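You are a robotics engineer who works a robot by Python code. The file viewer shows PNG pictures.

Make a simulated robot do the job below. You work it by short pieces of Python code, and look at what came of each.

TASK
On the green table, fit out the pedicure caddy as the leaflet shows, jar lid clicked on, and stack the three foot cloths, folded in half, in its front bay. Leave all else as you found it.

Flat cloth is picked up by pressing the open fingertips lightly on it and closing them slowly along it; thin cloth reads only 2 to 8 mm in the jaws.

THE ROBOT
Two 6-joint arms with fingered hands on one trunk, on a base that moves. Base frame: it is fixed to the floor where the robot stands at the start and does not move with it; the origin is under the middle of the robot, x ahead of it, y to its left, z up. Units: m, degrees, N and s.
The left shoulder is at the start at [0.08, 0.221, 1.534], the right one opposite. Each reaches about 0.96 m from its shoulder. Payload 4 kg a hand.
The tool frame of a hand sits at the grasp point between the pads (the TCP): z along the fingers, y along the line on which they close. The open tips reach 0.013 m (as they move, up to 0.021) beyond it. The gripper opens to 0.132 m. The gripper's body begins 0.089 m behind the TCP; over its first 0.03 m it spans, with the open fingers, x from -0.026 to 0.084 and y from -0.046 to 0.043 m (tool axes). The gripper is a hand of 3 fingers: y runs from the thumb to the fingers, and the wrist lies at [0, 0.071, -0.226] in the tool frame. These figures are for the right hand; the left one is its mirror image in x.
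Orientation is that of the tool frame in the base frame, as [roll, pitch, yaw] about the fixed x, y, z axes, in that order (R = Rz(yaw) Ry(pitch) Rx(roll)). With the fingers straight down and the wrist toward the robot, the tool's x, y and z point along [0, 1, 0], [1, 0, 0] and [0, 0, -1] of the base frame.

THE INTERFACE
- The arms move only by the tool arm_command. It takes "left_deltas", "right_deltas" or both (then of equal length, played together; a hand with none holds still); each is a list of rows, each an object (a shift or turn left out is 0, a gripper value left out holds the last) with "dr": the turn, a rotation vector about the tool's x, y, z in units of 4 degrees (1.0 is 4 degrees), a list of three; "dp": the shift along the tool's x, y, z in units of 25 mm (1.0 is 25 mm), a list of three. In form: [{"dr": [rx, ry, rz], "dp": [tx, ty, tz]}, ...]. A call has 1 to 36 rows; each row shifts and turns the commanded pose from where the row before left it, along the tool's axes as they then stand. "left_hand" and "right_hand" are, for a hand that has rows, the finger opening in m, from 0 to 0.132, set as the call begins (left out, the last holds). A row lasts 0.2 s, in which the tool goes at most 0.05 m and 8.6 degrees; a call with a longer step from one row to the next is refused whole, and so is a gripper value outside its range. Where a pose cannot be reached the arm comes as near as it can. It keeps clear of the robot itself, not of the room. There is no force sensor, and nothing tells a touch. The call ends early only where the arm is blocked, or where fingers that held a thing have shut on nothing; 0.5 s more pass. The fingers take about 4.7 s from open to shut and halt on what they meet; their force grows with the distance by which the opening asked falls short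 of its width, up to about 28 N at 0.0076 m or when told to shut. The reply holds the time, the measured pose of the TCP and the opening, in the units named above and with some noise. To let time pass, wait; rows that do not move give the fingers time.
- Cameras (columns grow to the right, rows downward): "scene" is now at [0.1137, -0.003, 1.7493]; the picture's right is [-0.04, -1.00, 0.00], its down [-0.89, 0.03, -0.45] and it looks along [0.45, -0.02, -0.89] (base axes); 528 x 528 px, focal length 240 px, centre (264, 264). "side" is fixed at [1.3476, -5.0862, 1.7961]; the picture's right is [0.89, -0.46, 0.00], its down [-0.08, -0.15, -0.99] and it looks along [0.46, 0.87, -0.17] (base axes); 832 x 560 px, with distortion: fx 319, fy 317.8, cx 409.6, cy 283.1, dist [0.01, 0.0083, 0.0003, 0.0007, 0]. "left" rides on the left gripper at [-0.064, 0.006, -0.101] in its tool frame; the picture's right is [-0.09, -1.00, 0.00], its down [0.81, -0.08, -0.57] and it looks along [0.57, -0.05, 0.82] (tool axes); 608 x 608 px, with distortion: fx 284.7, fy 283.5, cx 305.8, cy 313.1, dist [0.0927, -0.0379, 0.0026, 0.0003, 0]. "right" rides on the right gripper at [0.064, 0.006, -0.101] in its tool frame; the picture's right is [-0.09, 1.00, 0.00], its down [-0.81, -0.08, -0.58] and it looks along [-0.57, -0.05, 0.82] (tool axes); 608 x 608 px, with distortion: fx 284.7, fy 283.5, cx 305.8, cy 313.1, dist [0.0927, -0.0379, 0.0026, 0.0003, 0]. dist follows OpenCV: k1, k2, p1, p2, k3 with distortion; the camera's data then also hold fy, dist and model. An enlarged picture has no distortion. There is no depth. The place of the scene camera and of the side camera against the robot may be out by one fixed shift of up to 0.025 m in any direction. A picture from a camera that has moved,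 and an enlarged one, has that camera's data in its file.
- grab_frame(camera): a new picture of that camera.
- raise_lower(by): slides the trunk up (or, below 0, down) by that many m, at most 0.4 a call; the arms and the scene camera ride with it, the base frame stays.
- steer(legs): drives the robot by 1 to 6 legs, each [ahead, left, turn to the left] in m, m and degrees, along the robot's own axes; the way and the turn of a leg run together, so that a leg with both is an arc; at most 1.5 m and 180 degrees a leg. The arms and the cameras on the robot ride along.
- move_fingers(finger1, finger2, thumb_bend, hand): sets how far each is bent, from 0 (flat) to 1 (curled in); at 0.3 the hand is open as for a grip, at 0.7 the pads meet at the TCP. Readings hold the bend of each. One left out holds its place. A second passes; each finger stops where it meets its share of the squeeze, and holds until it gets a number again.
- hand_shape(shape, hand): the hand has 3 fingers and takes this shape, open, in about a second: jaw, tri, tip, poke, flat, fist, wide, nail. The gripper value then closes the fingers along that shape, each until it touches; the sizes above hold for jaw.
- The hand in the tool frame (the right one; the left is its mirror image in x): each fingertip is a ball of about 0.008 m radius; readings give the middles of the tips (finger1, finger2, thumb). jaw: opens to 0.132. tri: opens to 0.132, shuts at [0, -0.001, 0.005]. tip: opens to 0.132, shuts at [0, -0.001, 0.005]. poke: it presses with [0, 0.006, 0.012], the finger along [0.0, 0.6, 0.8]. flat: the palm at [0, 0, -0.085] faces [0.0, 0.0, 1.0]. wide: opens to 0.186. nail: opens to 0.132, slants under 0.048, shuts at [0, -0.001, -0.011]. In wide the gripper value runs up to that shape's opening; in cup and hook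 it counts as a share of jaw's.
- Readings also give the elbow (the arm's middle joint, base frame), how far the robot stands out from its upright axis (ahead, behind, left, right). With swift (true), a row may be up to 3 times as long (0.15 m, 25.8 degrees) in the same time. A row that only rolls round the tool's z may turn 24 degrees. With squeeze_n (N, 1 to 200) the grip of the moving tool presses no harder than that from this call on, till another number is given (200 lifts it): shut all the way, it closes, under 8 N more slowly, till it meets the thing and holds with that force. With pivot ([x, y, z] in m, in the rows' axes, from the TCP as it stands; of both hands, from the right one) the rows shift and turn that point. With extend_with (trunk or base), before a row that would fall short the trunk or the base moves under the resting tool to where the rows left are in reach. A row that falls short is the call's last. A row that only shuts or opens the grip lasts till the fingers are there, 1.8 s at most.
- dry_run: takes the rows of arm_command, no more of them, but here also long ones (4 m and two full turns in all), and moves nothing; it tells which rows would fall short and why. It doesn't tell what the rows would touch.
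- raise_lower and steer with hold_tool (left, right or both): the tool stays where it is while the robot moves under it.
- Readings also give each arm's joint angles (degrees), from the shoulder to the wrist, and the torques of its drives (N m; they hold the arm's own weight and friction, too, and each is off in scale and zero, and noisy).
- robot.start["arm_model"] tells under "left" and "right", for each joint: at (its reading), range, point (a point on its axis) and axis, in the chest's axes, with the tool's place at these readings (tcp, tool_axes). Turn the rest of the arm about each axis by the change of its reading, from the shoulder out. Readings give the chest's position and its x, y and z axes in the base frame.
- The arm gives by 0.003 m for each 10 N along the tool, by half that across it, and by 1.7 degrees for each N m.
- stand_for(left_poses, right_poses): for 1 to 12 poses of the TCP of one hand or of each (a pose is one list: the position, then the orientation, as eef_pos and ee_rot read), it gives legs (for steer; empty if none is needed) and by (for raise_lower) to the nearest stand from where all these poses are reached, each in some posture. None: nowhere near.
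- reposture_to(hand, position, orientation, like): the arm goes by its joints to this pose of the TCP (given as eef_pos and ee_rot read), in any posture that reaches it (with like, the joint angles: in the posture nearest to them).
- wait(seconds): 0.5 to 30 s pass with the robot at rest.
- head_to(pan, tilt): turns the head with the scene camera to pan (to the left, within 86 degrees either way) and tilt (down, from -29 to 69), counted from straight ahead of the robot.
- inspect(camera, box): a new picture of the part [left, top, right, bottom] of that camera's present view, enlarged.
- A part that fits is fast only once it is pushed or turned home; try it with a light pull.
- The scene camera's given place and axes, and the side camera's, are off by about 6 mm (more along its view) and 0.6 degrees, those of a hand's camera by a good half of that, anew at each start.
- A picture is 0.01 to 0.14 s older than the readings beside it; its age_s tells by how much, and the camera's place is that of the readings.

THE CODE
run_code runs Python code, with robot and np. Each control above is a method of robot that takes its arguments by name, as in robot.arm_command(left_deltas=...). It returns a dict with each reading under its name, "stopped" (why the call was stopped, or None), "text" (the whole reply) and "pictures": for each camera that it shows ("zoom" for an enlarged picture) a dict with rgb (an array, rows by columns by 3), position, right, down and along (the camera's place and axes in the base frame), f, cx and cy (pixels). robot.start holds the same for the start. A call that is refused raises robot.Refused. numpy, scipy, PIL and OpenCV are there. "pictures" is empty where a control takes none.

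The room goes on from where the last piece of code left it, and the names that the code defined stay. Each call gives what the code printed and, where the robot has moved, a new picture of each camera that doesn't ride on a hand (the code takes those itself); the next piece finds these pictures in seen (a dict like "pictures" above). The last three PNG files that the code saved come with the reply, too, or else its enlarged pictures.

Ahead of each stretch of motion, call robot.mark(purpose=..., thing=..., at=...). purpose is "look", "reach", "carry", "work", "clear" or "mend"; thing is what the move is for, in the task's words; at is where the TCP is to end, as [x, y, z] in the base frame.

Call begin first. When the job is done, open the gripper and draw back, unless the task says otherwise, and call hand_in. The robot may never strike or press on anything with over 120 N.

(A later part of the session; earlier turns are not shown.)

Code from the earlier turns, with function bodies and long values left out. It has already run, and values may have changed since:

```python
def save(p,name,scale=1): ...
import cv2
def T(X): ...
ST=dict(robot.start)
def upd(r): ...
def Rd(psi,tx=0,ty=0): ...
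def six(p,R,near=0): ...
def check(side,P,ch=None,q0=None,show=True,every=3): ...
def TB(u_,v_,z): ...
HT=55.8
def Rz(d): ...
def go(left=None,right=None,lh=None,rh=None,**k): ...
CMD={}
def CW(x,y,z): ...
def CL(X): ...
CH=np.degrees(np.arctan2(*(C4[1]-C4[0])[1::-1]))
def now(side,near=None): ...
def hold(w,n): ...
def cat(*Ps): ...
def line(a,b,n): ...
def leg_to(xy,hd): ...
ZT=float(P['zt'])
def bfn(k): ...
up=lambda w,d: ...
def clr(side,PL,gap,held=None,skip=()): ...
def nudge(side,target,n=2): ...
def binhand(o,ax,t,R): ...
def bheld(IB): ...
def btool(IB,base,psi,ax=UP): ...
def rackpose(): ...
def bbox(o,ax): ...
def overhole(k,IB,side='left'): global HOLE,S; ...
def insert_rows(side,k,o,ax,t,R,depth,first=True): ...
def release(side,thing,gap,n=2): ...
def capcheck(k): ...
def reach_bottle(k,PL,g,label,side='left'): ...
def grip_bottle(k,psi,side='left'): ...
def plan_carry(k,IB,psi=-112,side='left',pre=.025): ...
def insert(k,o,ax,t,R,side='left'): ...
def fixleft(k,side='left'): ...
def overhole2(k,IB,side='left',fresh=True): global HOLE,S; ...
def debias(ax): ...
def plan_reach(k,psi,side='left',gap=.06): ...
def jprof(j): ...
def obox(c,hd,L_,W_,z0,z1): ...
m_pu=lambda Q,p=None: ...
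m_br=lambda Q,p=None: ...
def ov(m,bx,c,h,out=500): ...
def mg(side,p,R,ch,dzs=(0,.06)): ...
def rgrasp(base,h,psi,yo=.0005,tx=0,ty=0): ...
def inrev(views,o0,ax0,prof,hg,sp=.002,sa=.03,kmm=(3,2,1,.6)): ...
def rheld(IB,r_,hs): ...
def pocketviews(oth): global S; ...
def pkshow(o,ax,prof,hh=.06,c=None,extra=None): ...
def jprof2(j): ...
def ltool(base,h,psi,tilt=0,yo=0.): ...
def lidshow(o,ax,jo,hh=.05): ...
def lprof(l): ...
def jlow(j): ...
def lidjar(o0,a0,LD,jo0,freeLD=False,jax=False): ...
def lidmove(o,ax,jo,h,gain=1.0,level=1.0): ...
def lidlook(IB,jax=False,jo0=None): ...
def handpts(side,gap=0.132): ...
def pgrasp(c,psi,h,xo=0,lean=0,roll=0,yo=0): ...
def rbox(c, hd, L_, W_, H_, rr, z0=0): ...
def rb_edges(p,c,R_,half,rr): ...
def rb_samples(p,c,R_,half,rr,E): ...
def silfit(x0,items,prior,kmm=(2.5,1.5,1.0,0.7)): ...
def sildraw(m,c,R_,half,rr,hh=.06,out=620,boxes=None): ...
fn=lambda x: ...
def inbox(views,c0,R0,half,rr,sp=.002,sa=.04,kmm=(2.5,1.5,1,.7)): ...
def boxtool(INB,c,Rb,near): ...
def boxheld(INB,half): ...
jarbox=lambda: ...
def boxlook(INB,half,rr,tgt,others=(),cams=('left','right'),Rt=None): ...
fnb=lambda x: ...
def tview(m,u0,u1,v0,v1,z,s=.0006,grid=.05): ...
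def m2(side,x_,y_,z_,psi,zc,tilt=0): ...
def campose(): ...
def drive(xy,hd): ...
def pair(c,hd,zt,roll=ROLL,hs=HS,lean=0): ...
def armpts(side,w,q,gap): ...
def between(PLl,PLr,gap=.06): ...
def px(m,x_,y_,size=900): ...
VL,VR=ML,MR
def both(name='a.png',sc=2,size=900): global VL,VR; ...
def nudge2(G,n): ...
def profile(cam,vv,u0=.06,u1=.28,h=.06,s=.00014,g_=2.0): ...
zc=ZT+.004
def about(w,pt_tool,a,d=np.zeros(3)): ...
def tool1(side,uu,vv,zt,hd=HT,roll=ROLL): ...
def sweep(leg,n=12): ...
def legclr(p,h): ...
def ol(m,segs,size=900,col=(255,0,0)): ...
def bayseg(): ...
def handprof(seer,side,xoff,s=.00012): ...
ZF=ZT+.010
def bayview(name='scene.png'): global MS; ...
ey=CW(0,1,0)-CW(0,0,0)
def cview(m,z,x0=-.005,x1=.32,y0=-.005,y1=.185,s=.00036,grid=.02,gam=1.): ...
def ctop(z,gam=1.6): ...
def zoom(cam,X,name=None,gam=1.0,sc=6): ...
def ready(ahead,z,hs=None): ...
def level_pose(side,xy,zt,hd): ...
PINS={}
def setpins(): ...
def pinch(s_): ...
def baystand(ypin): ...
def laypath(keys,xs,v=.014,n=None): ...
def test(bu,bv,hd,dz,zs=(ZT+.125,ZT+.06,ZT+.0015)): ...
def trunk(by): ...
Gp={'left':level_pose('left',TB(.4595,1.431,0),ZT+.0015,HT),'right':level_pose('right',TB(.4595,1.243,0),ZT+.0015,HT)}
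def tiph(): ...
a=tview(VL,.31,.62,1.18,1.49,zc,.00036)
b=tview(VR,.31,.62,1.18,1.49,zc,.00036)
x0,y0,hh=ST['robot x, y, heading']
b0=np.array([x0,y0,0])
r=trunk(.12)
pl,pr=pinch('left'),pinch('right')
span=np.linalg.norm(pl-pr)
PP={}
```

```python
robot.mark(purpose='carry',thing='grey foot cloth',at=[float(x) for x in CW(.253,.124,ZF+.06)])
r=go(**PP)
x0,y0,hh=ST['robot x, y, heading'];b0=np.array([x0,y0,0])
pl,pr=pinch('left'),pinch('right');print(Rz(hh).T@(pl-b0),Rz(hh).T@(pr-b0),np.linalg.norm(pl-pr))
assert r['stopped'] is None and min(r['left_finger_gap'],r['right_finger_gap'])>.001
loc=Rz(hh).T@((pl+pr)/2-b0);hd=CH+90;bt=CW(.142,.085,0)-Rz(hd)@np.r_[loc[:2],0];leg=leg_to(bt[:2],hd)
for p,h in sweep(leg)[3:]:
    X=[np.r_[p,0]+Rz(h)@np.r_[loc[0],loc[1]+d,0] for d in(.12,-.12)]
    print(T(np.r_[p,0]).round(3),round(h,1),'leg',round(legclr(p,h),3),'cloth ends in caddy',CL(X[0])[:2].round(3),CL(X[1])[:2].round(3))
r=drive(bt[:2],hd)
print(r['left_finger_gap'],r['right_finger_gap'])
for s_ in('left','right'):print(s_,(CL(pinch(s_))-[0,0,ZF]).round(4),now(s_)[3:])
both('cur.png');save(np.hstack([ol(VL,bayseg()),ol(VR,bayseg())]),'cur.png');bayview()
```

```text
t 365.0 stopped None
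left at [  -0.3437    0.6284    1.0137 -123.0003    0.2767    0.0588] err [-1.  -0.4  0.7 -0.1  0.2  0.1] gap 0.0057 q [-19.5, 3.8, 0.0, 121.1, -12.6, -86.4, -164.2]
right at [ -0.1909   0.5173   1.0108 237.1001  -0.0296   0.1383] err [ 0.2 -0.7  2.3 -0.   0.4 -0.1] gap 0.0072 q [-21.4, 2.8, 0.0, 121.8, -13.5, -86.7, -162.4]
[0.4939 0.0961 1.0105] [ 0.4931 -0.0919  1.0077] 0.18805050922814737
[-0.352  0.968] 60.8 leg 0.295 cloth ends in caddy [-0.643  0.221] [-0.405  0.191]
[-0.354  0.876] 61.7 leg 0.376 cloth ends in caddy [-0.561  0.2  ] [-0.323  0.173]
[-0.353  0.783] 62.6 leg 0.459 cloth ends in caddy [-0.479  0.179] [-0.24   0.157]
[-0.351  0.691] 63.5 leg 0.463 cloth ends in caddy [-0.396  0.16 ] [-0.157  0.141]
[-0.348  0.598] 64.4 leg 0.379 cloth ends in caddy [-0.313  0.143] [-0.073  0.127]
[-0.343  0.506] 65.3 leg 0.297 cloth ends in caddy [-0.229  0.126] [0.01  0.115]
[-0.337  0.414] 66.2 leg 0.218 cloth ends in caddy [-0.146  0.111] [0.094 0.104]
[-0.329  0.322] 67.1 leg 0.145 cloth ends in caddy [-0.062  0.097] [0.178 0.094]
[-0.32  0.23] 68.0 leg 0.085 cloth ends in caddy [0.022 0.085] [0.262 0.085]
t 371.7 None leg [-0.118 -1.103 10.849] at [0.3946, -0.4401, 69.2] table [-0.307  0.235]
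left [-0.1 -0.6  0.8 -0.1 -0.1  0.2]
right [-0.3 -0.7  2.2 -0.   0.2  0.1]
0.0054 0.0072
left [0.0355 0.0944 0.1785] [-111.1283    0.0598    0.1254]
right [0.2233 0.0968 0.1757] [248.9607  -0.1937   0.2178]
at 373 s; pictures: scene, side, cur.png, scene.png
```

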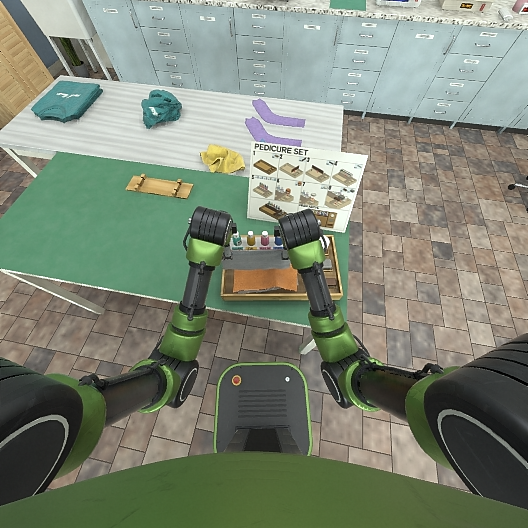

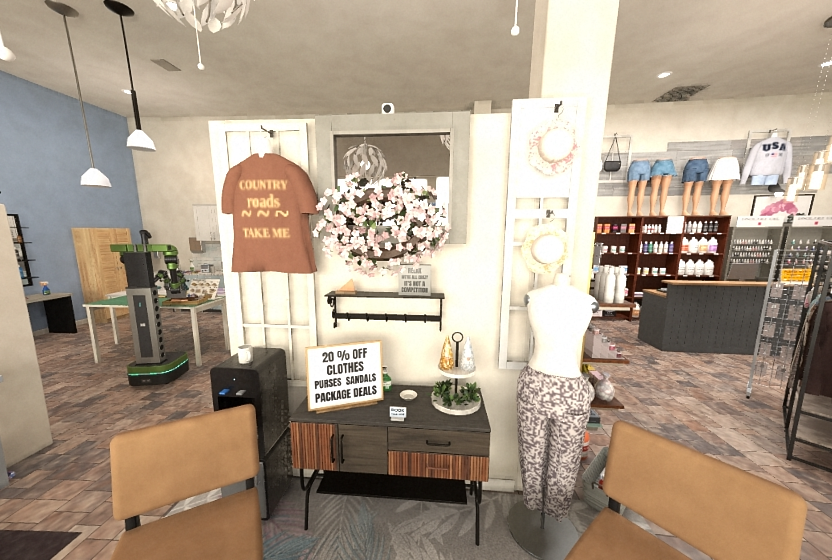

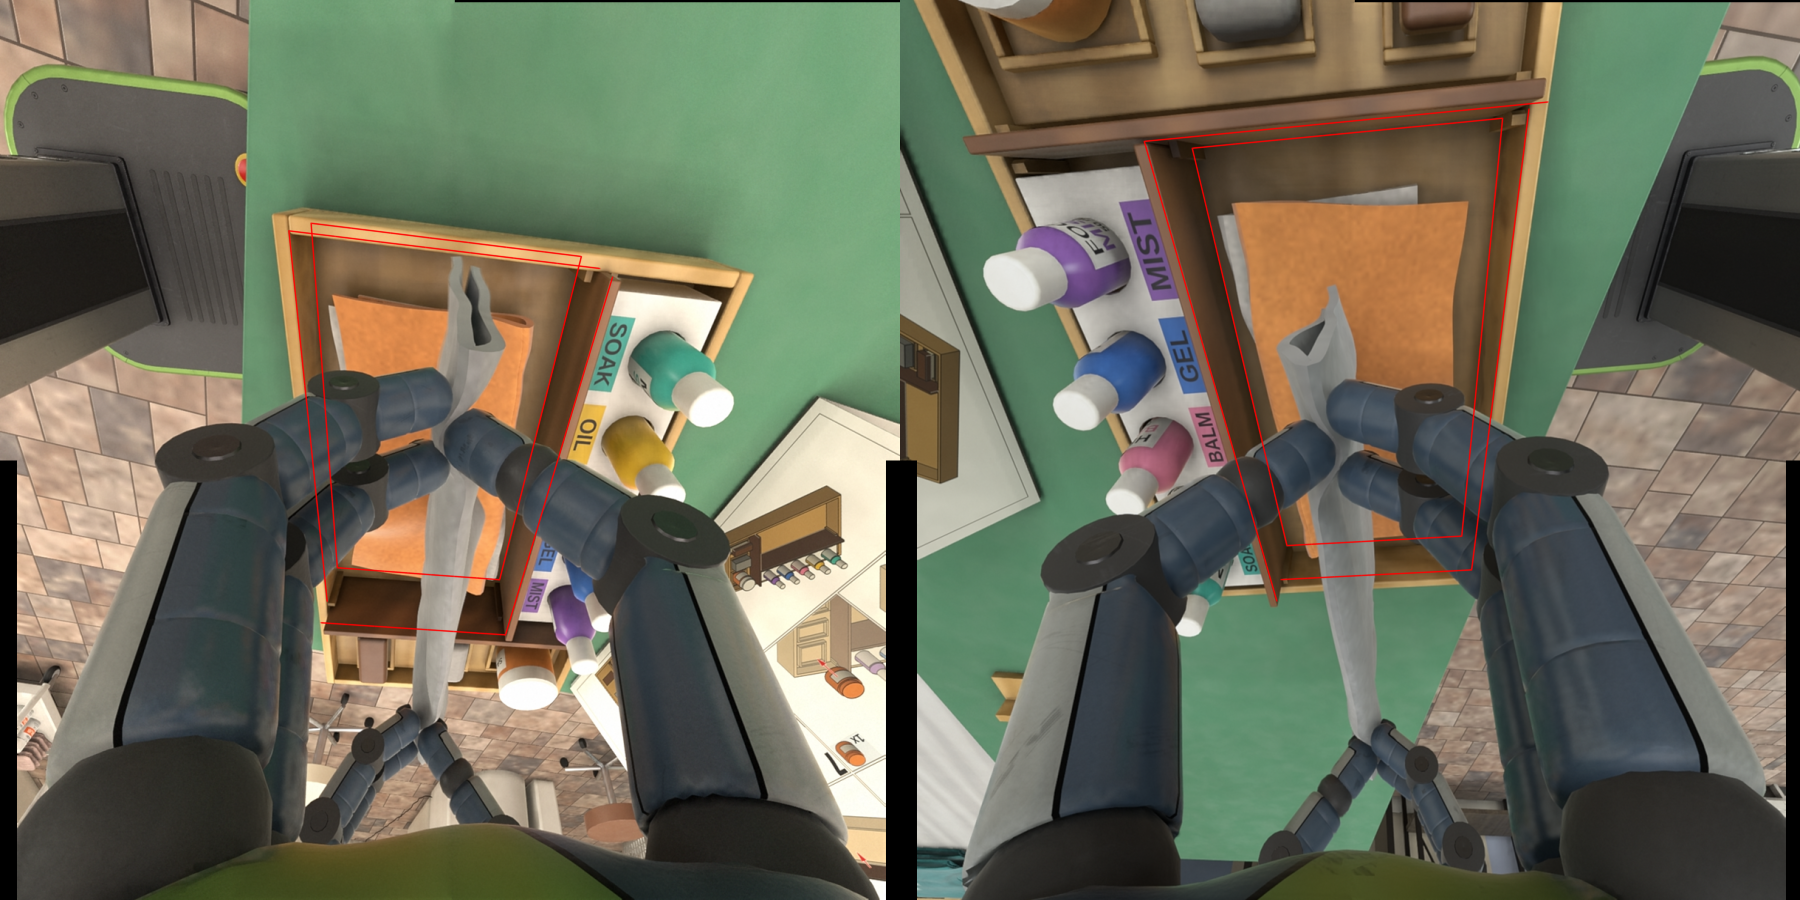

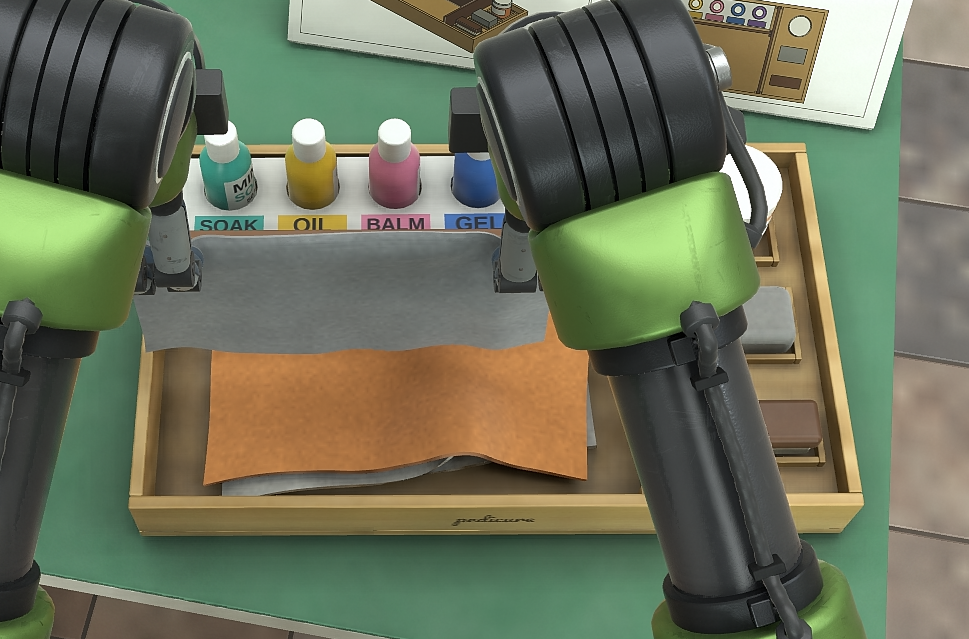

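```python
keys=[(.052,.170),(.030,.158),(.026,.146),(.033,.137),(.050,.128),(.066,.119),(.090,.102),(.115,.077),(.125,.065),(.127,.058)]
PP=laypath(keys,{'left':.064,'right':.2525},v=.013)
for s_ in PP:
    check(s_,PP[s_],show=False);clr(s_,PP[s_],.020,skip=('caddy','table'))
r=go(**PP)
for s_ in('left','right'):print(s_,(CL(pinch(s_))-[0,0,ZF]).round(4),(CL(now(s_)[:3])-[0,0,ZF]).round(4))
both('cur.png');bayview();ctop(ZF+.028,1.0)
```

```text
left rows 20 worst margin(deg,row,joint) (np.float64(8.7), 1, 5) err 0.0000 max dq 2.6 min elbow z 1.07
clear {'hand:long': (0.007, 20), 'hand:rack': (0.023, 20), 'hand:teal': (0.012, 20), 'hand:yel': (0.025, 20)}
right rows 20 worst margin(deg,row,joint) (np.float64(8.2), 4, 5) err 0.0000 max dq 2.6 min elbow z 1.07
clear {'hand:long': (0.016, 20), 'hand:rack': (0.032, 20), 'hand:short': (0.031, 20), 'hand:blue': (0.035, 20), 'hand:pur': (0.027, 20)}
t 377.5 stopped None
left at [   0.5186    0.0772    0.8934 -112.1001    0.1303    0.055 ] err [-0.8 -0.2  1.  -0.2  0.1  0.2] gap 0.0054 q [-21.7, 4.0, 0.0, 99.8, -14.5, -66.2, -158.1]
right at [  0.6902  -0.002    0.8938 248.1003  -0.111    0.2602] err [-0.   0.7  2.9  0.1  0.1  0.3] gap 0.0072 q [-15.7, 0.1, 0.0, 104.3, -11.4, -66.1, -162.3]
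left [0.0641 0.1272 0.0582] [0.0642 0.1317 0.0612]
right [0.2522 0.1277 0.0586] [0.2523 0.1217 0.0617]
at 378 s; pictures: scene, side, cur.png, scene.png, top.png
```

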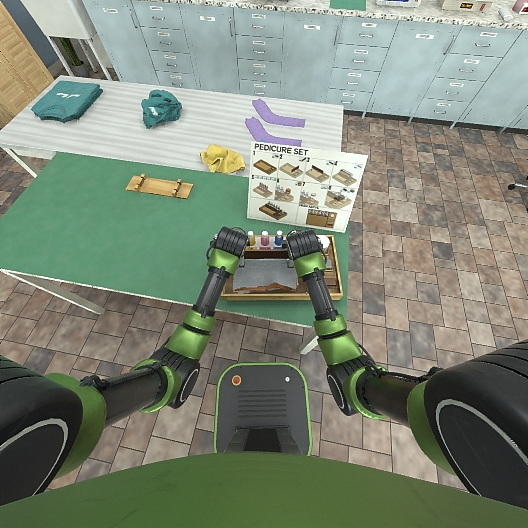

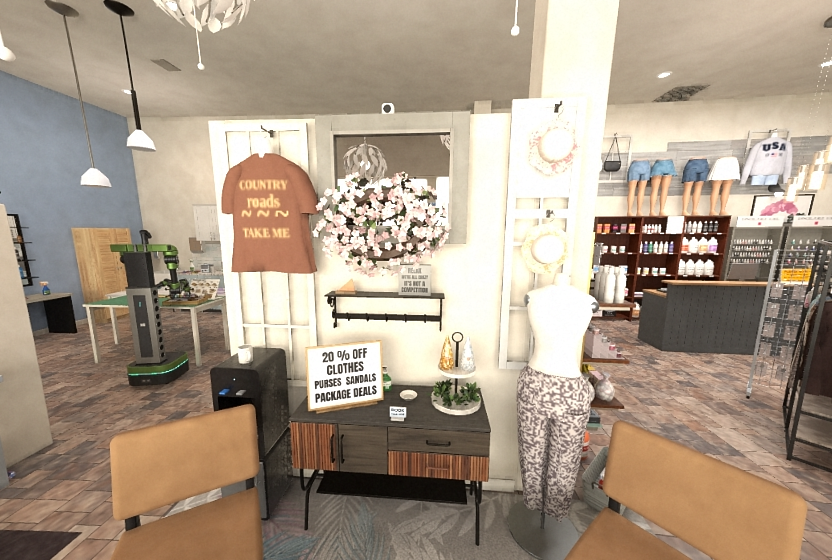

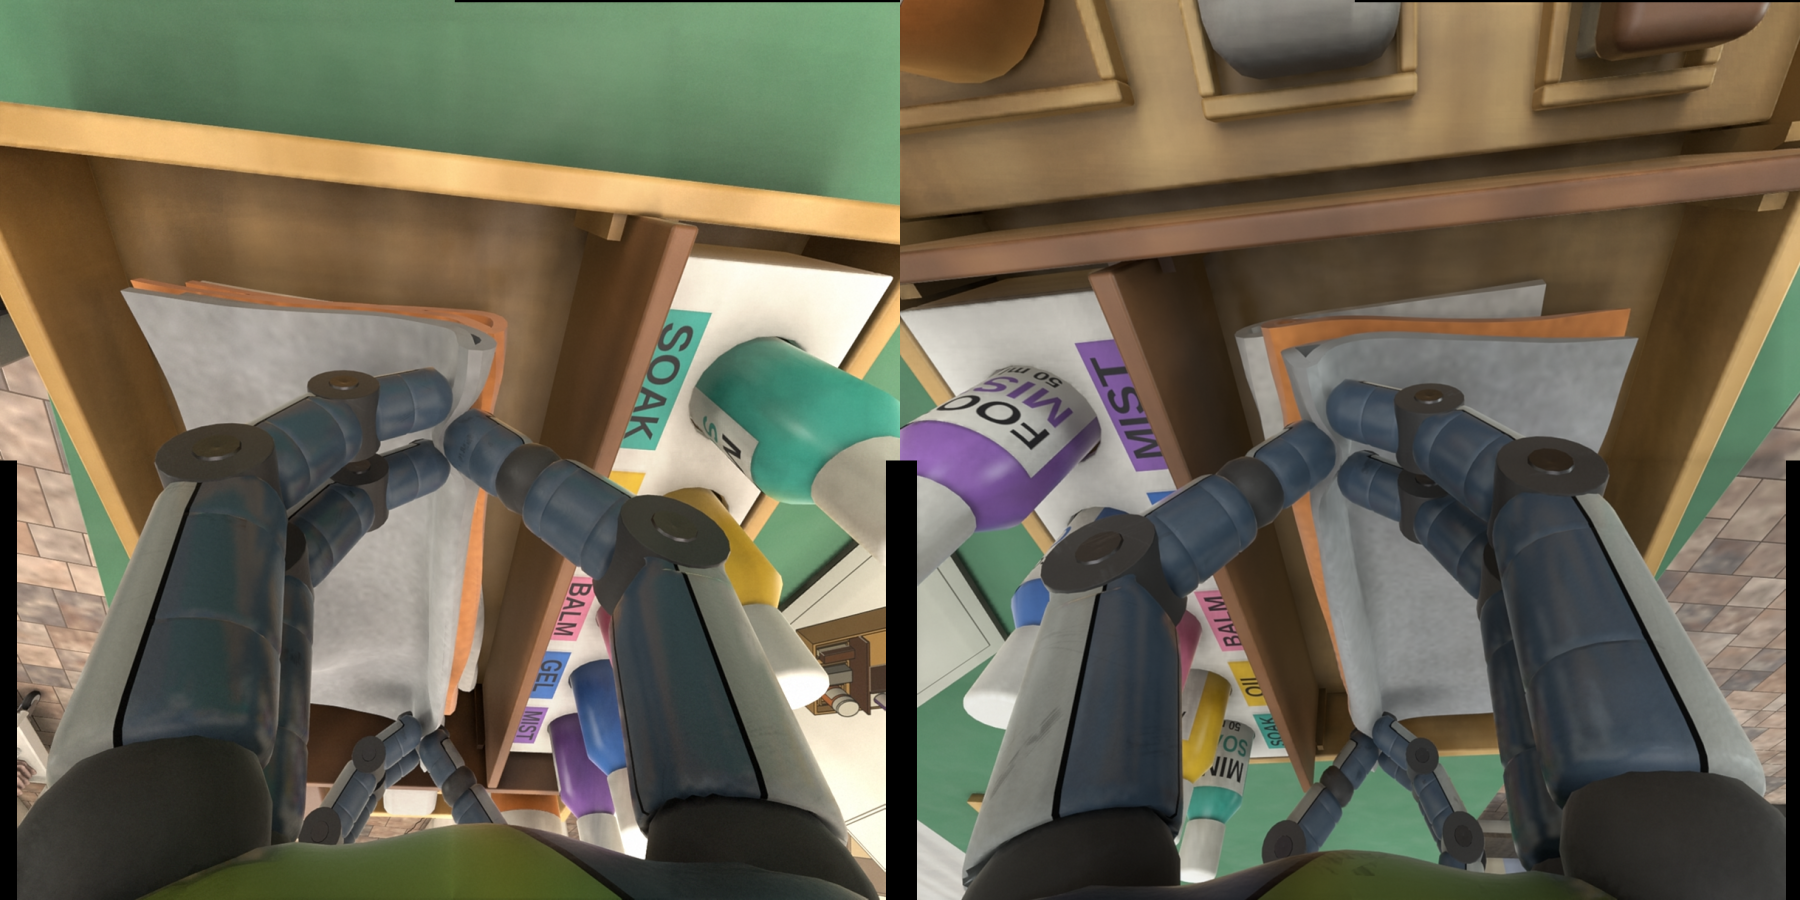

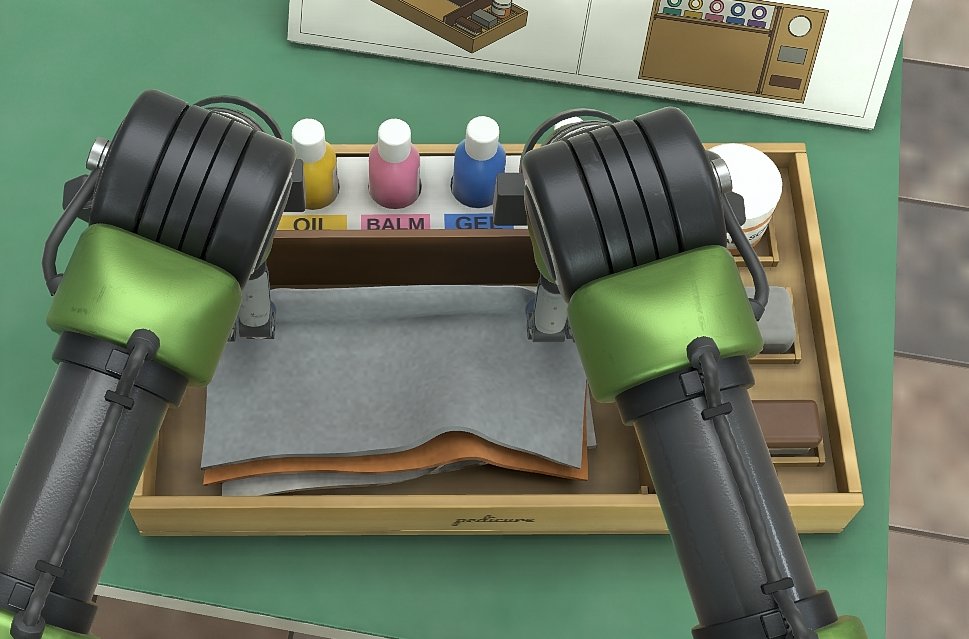

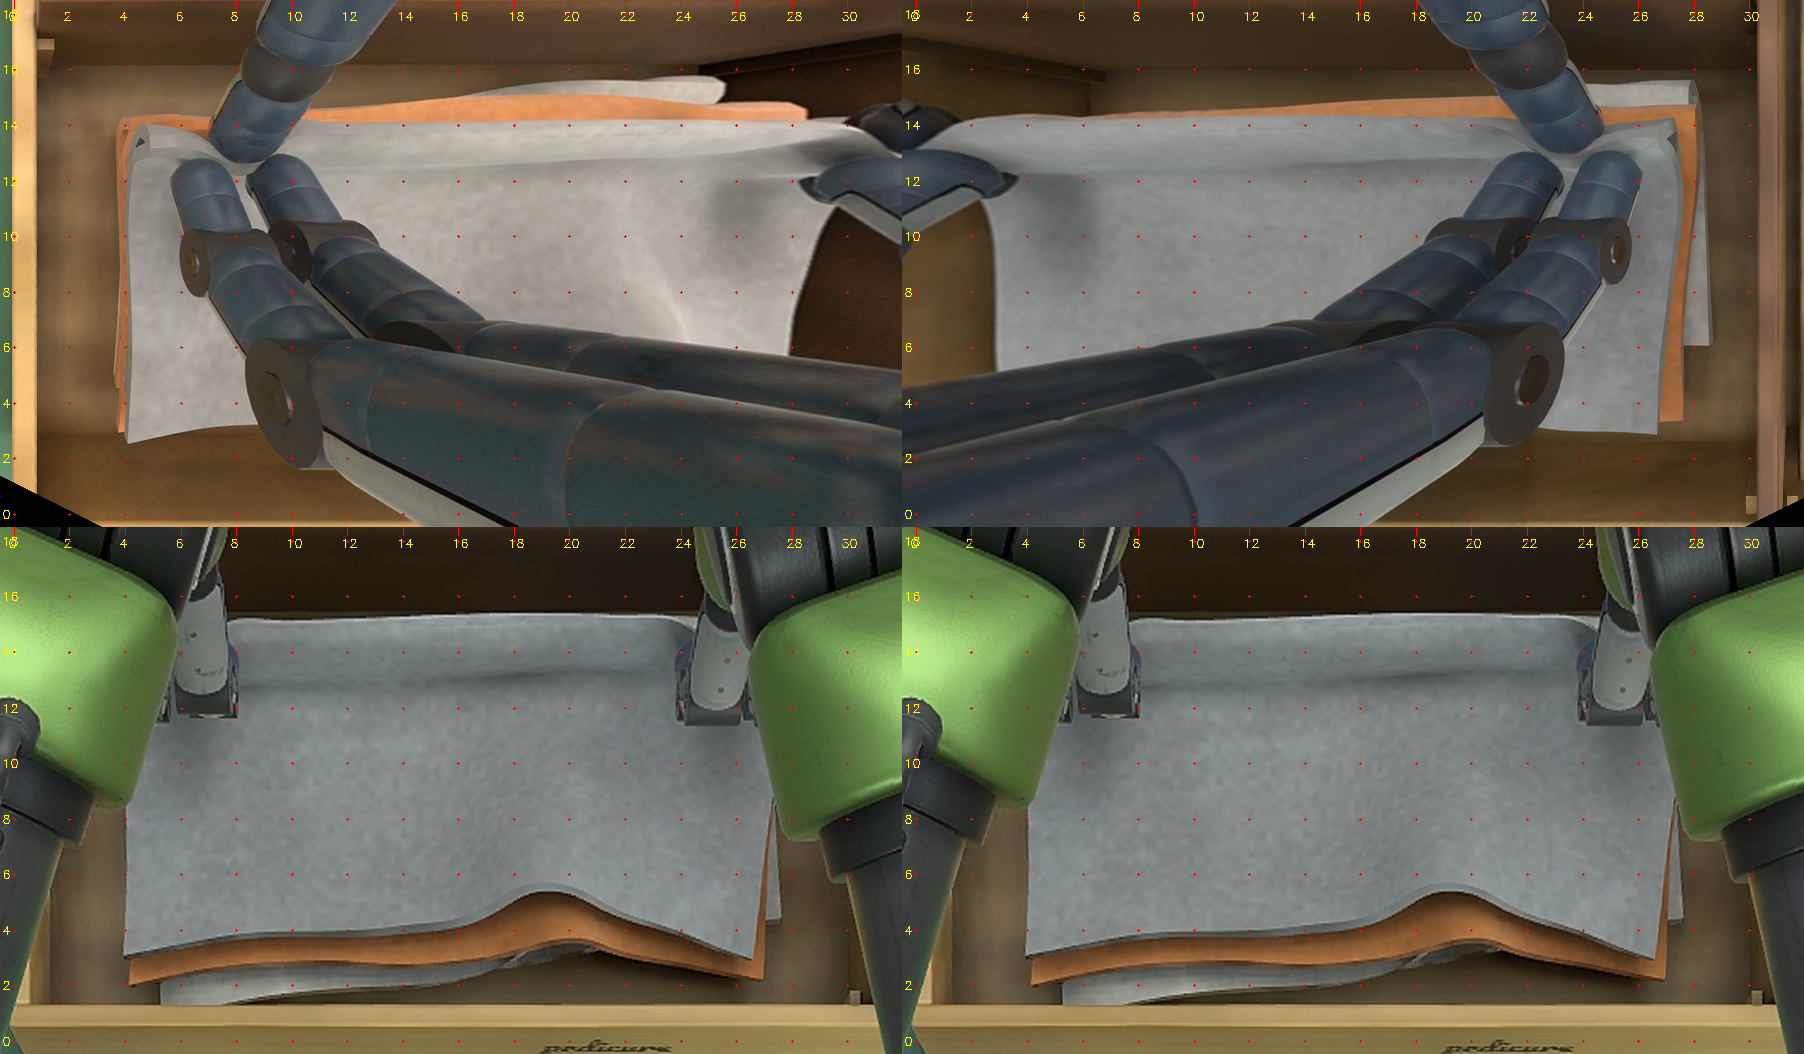

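```python
def zsave(m,name,gam=1.,w=1700):
    k=w/m['rgb'].shape[1];save(cv2.resize((255*(m['rgb']/255.)**gam).astype(np.uint8),None,fx=k,fy=k,interpolation=cv2.INTER_AREA if k<1 else cv2.INTER_CUBIC),name)
ZL=zoom('left',[CW(a,b,ZF+c) for a in(.035,.05) for b in(.03,.145) for c in(0.01,.04)]);zsave(ZL,'zl.png',.9)
ZR=zoom('right',[CW(a,b,ZF+c) for a in(.26,.28) for b in(.03,.145) for c in(0.01,.04)]);zsave(ZR,'zr.png',.8)
ZS=zoom('scene',[CW(a,b,ZF+c) for a in(.04,.28) for b in(.02,.06) for c in(0,.04)]);zsave(ZS,'zs.png',.8)
```

```text
at 378 s; pictures: zl.png, zr.png, zs.png
```

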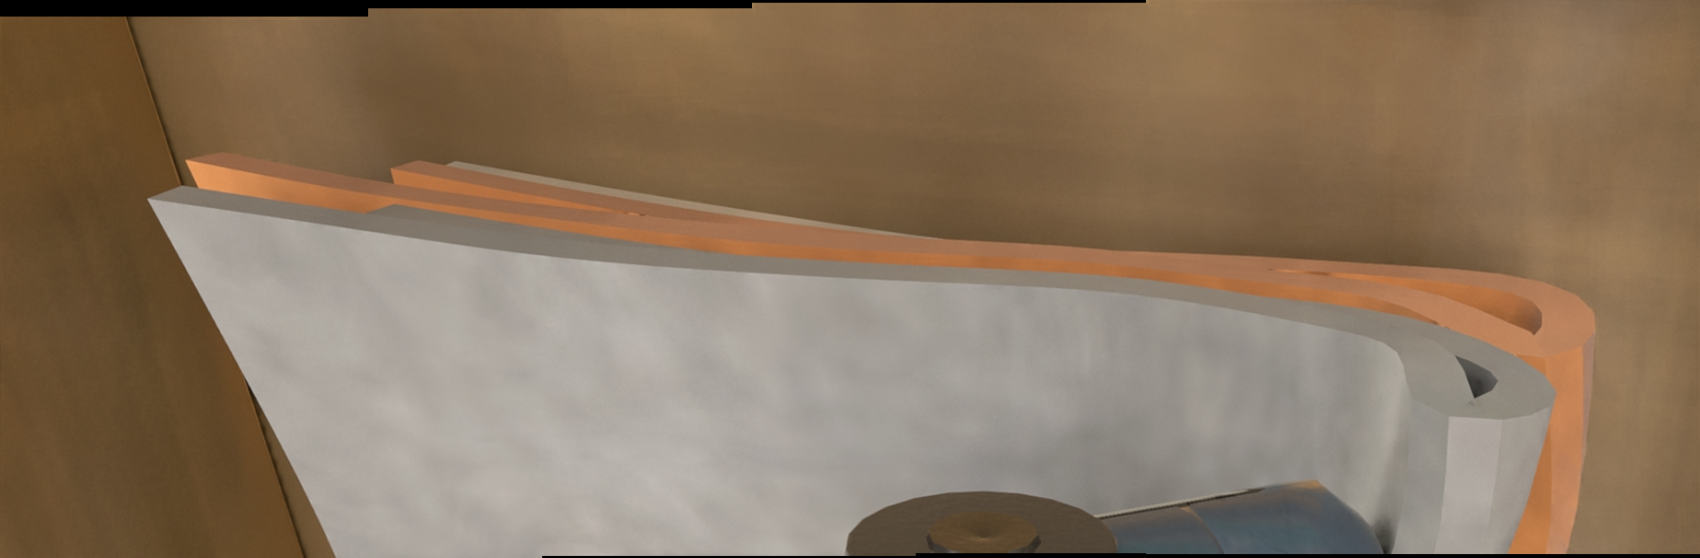

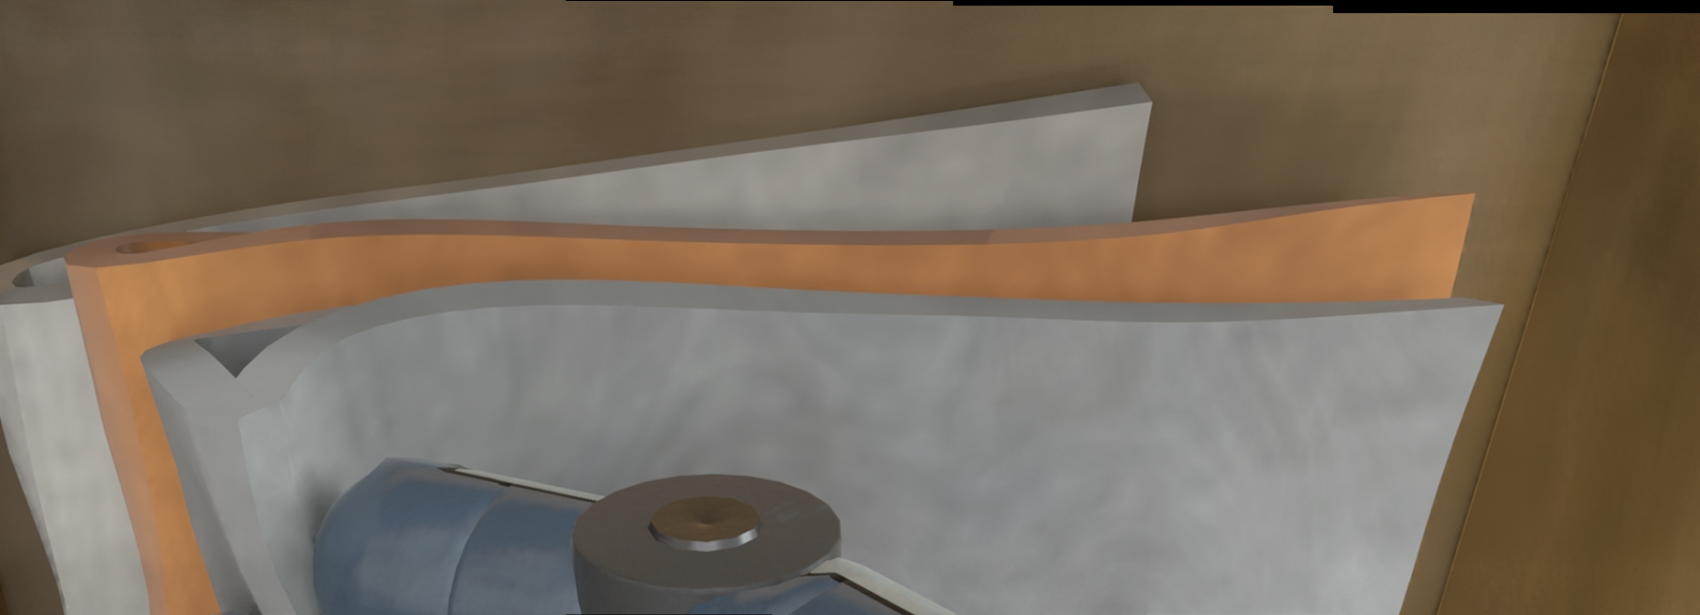

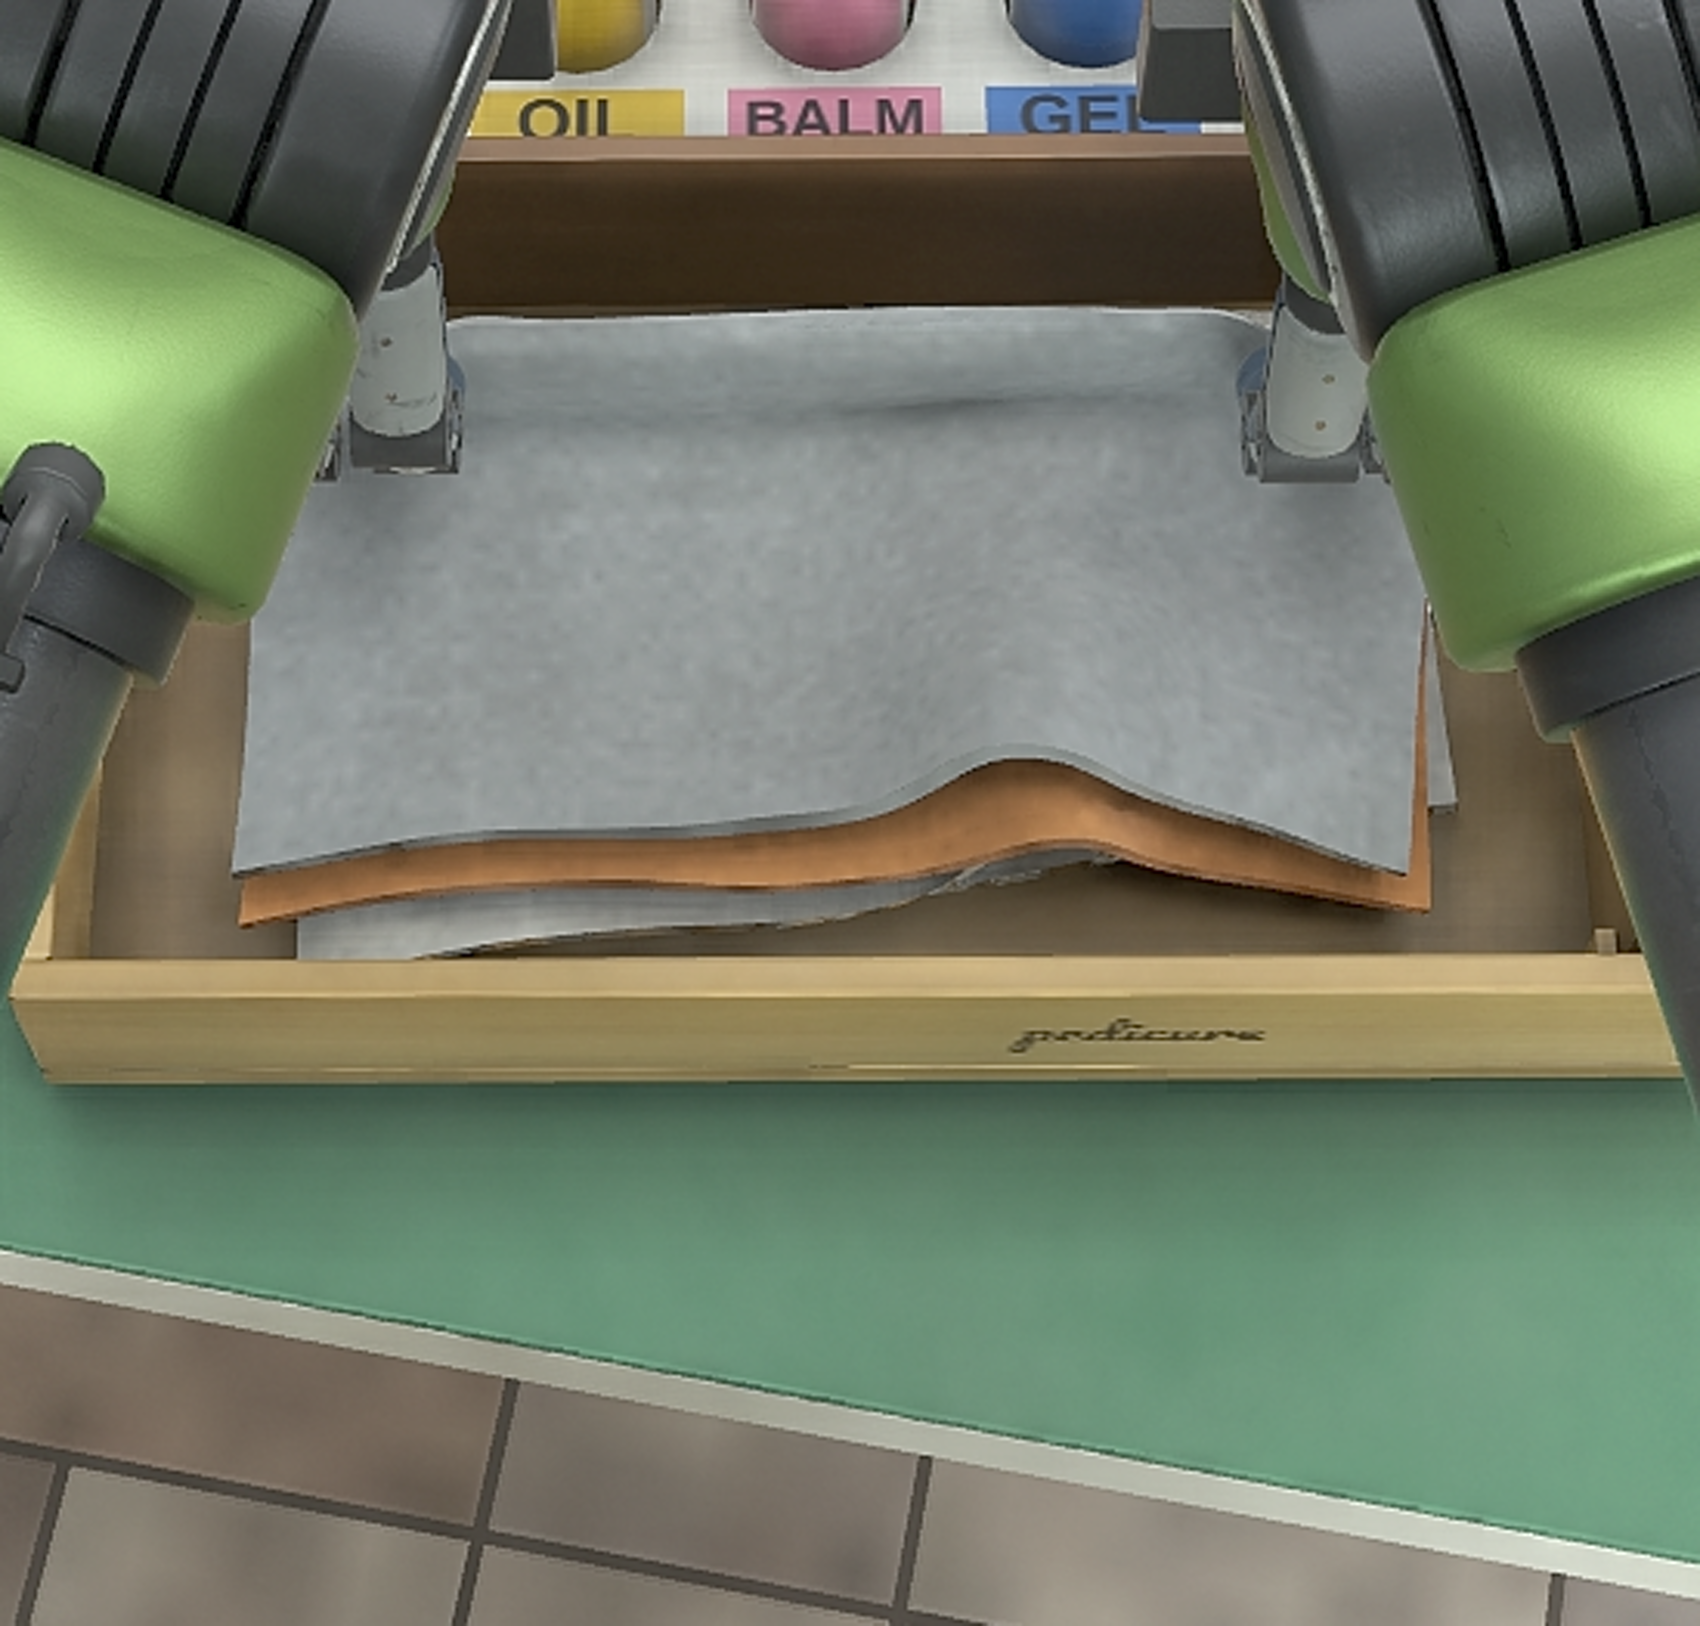

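```python
robot.mark(purpose='clear',thing='grey foot cloth',at=[float(x) for x in up(CMD['right'],.035)[:3]])
PP={s_:cat(hold(CMD[s_],3),line(CMD[s_],CMD[s_]+np.r_[-ey*.004+[0,0,.035],0,0,0],3)) for s_ in('left','right')}
r=go(**PP,lh=.018,rh=.024)
both('cur.png');bayview();ctop(ZF+.030,1.0)
```

```text
t 379.9 stopped None
left at [   0.5164    0.0732    0.928  -112.1002    0.1679    0.1477] err [-1.5 -0.5  0.6 -0.2  0.1  0.3] gap 0.018 q [-21.9, 4.2, 0.0, 105.3, -14.1, -71.8, -159.4]
right at [  0.6887  -0.0061   0.9284 248.0002  -0.0178   0.2229] err [-0.   0.4  2.5 -0.   0.2  0.3] gap 0.024 q [-15.9, 0.5, 0.0, 109.8, -11.2, -71.8, -163.3]
at 380 s; pictures: scene, side, cur.png, scene.png, top.png
```

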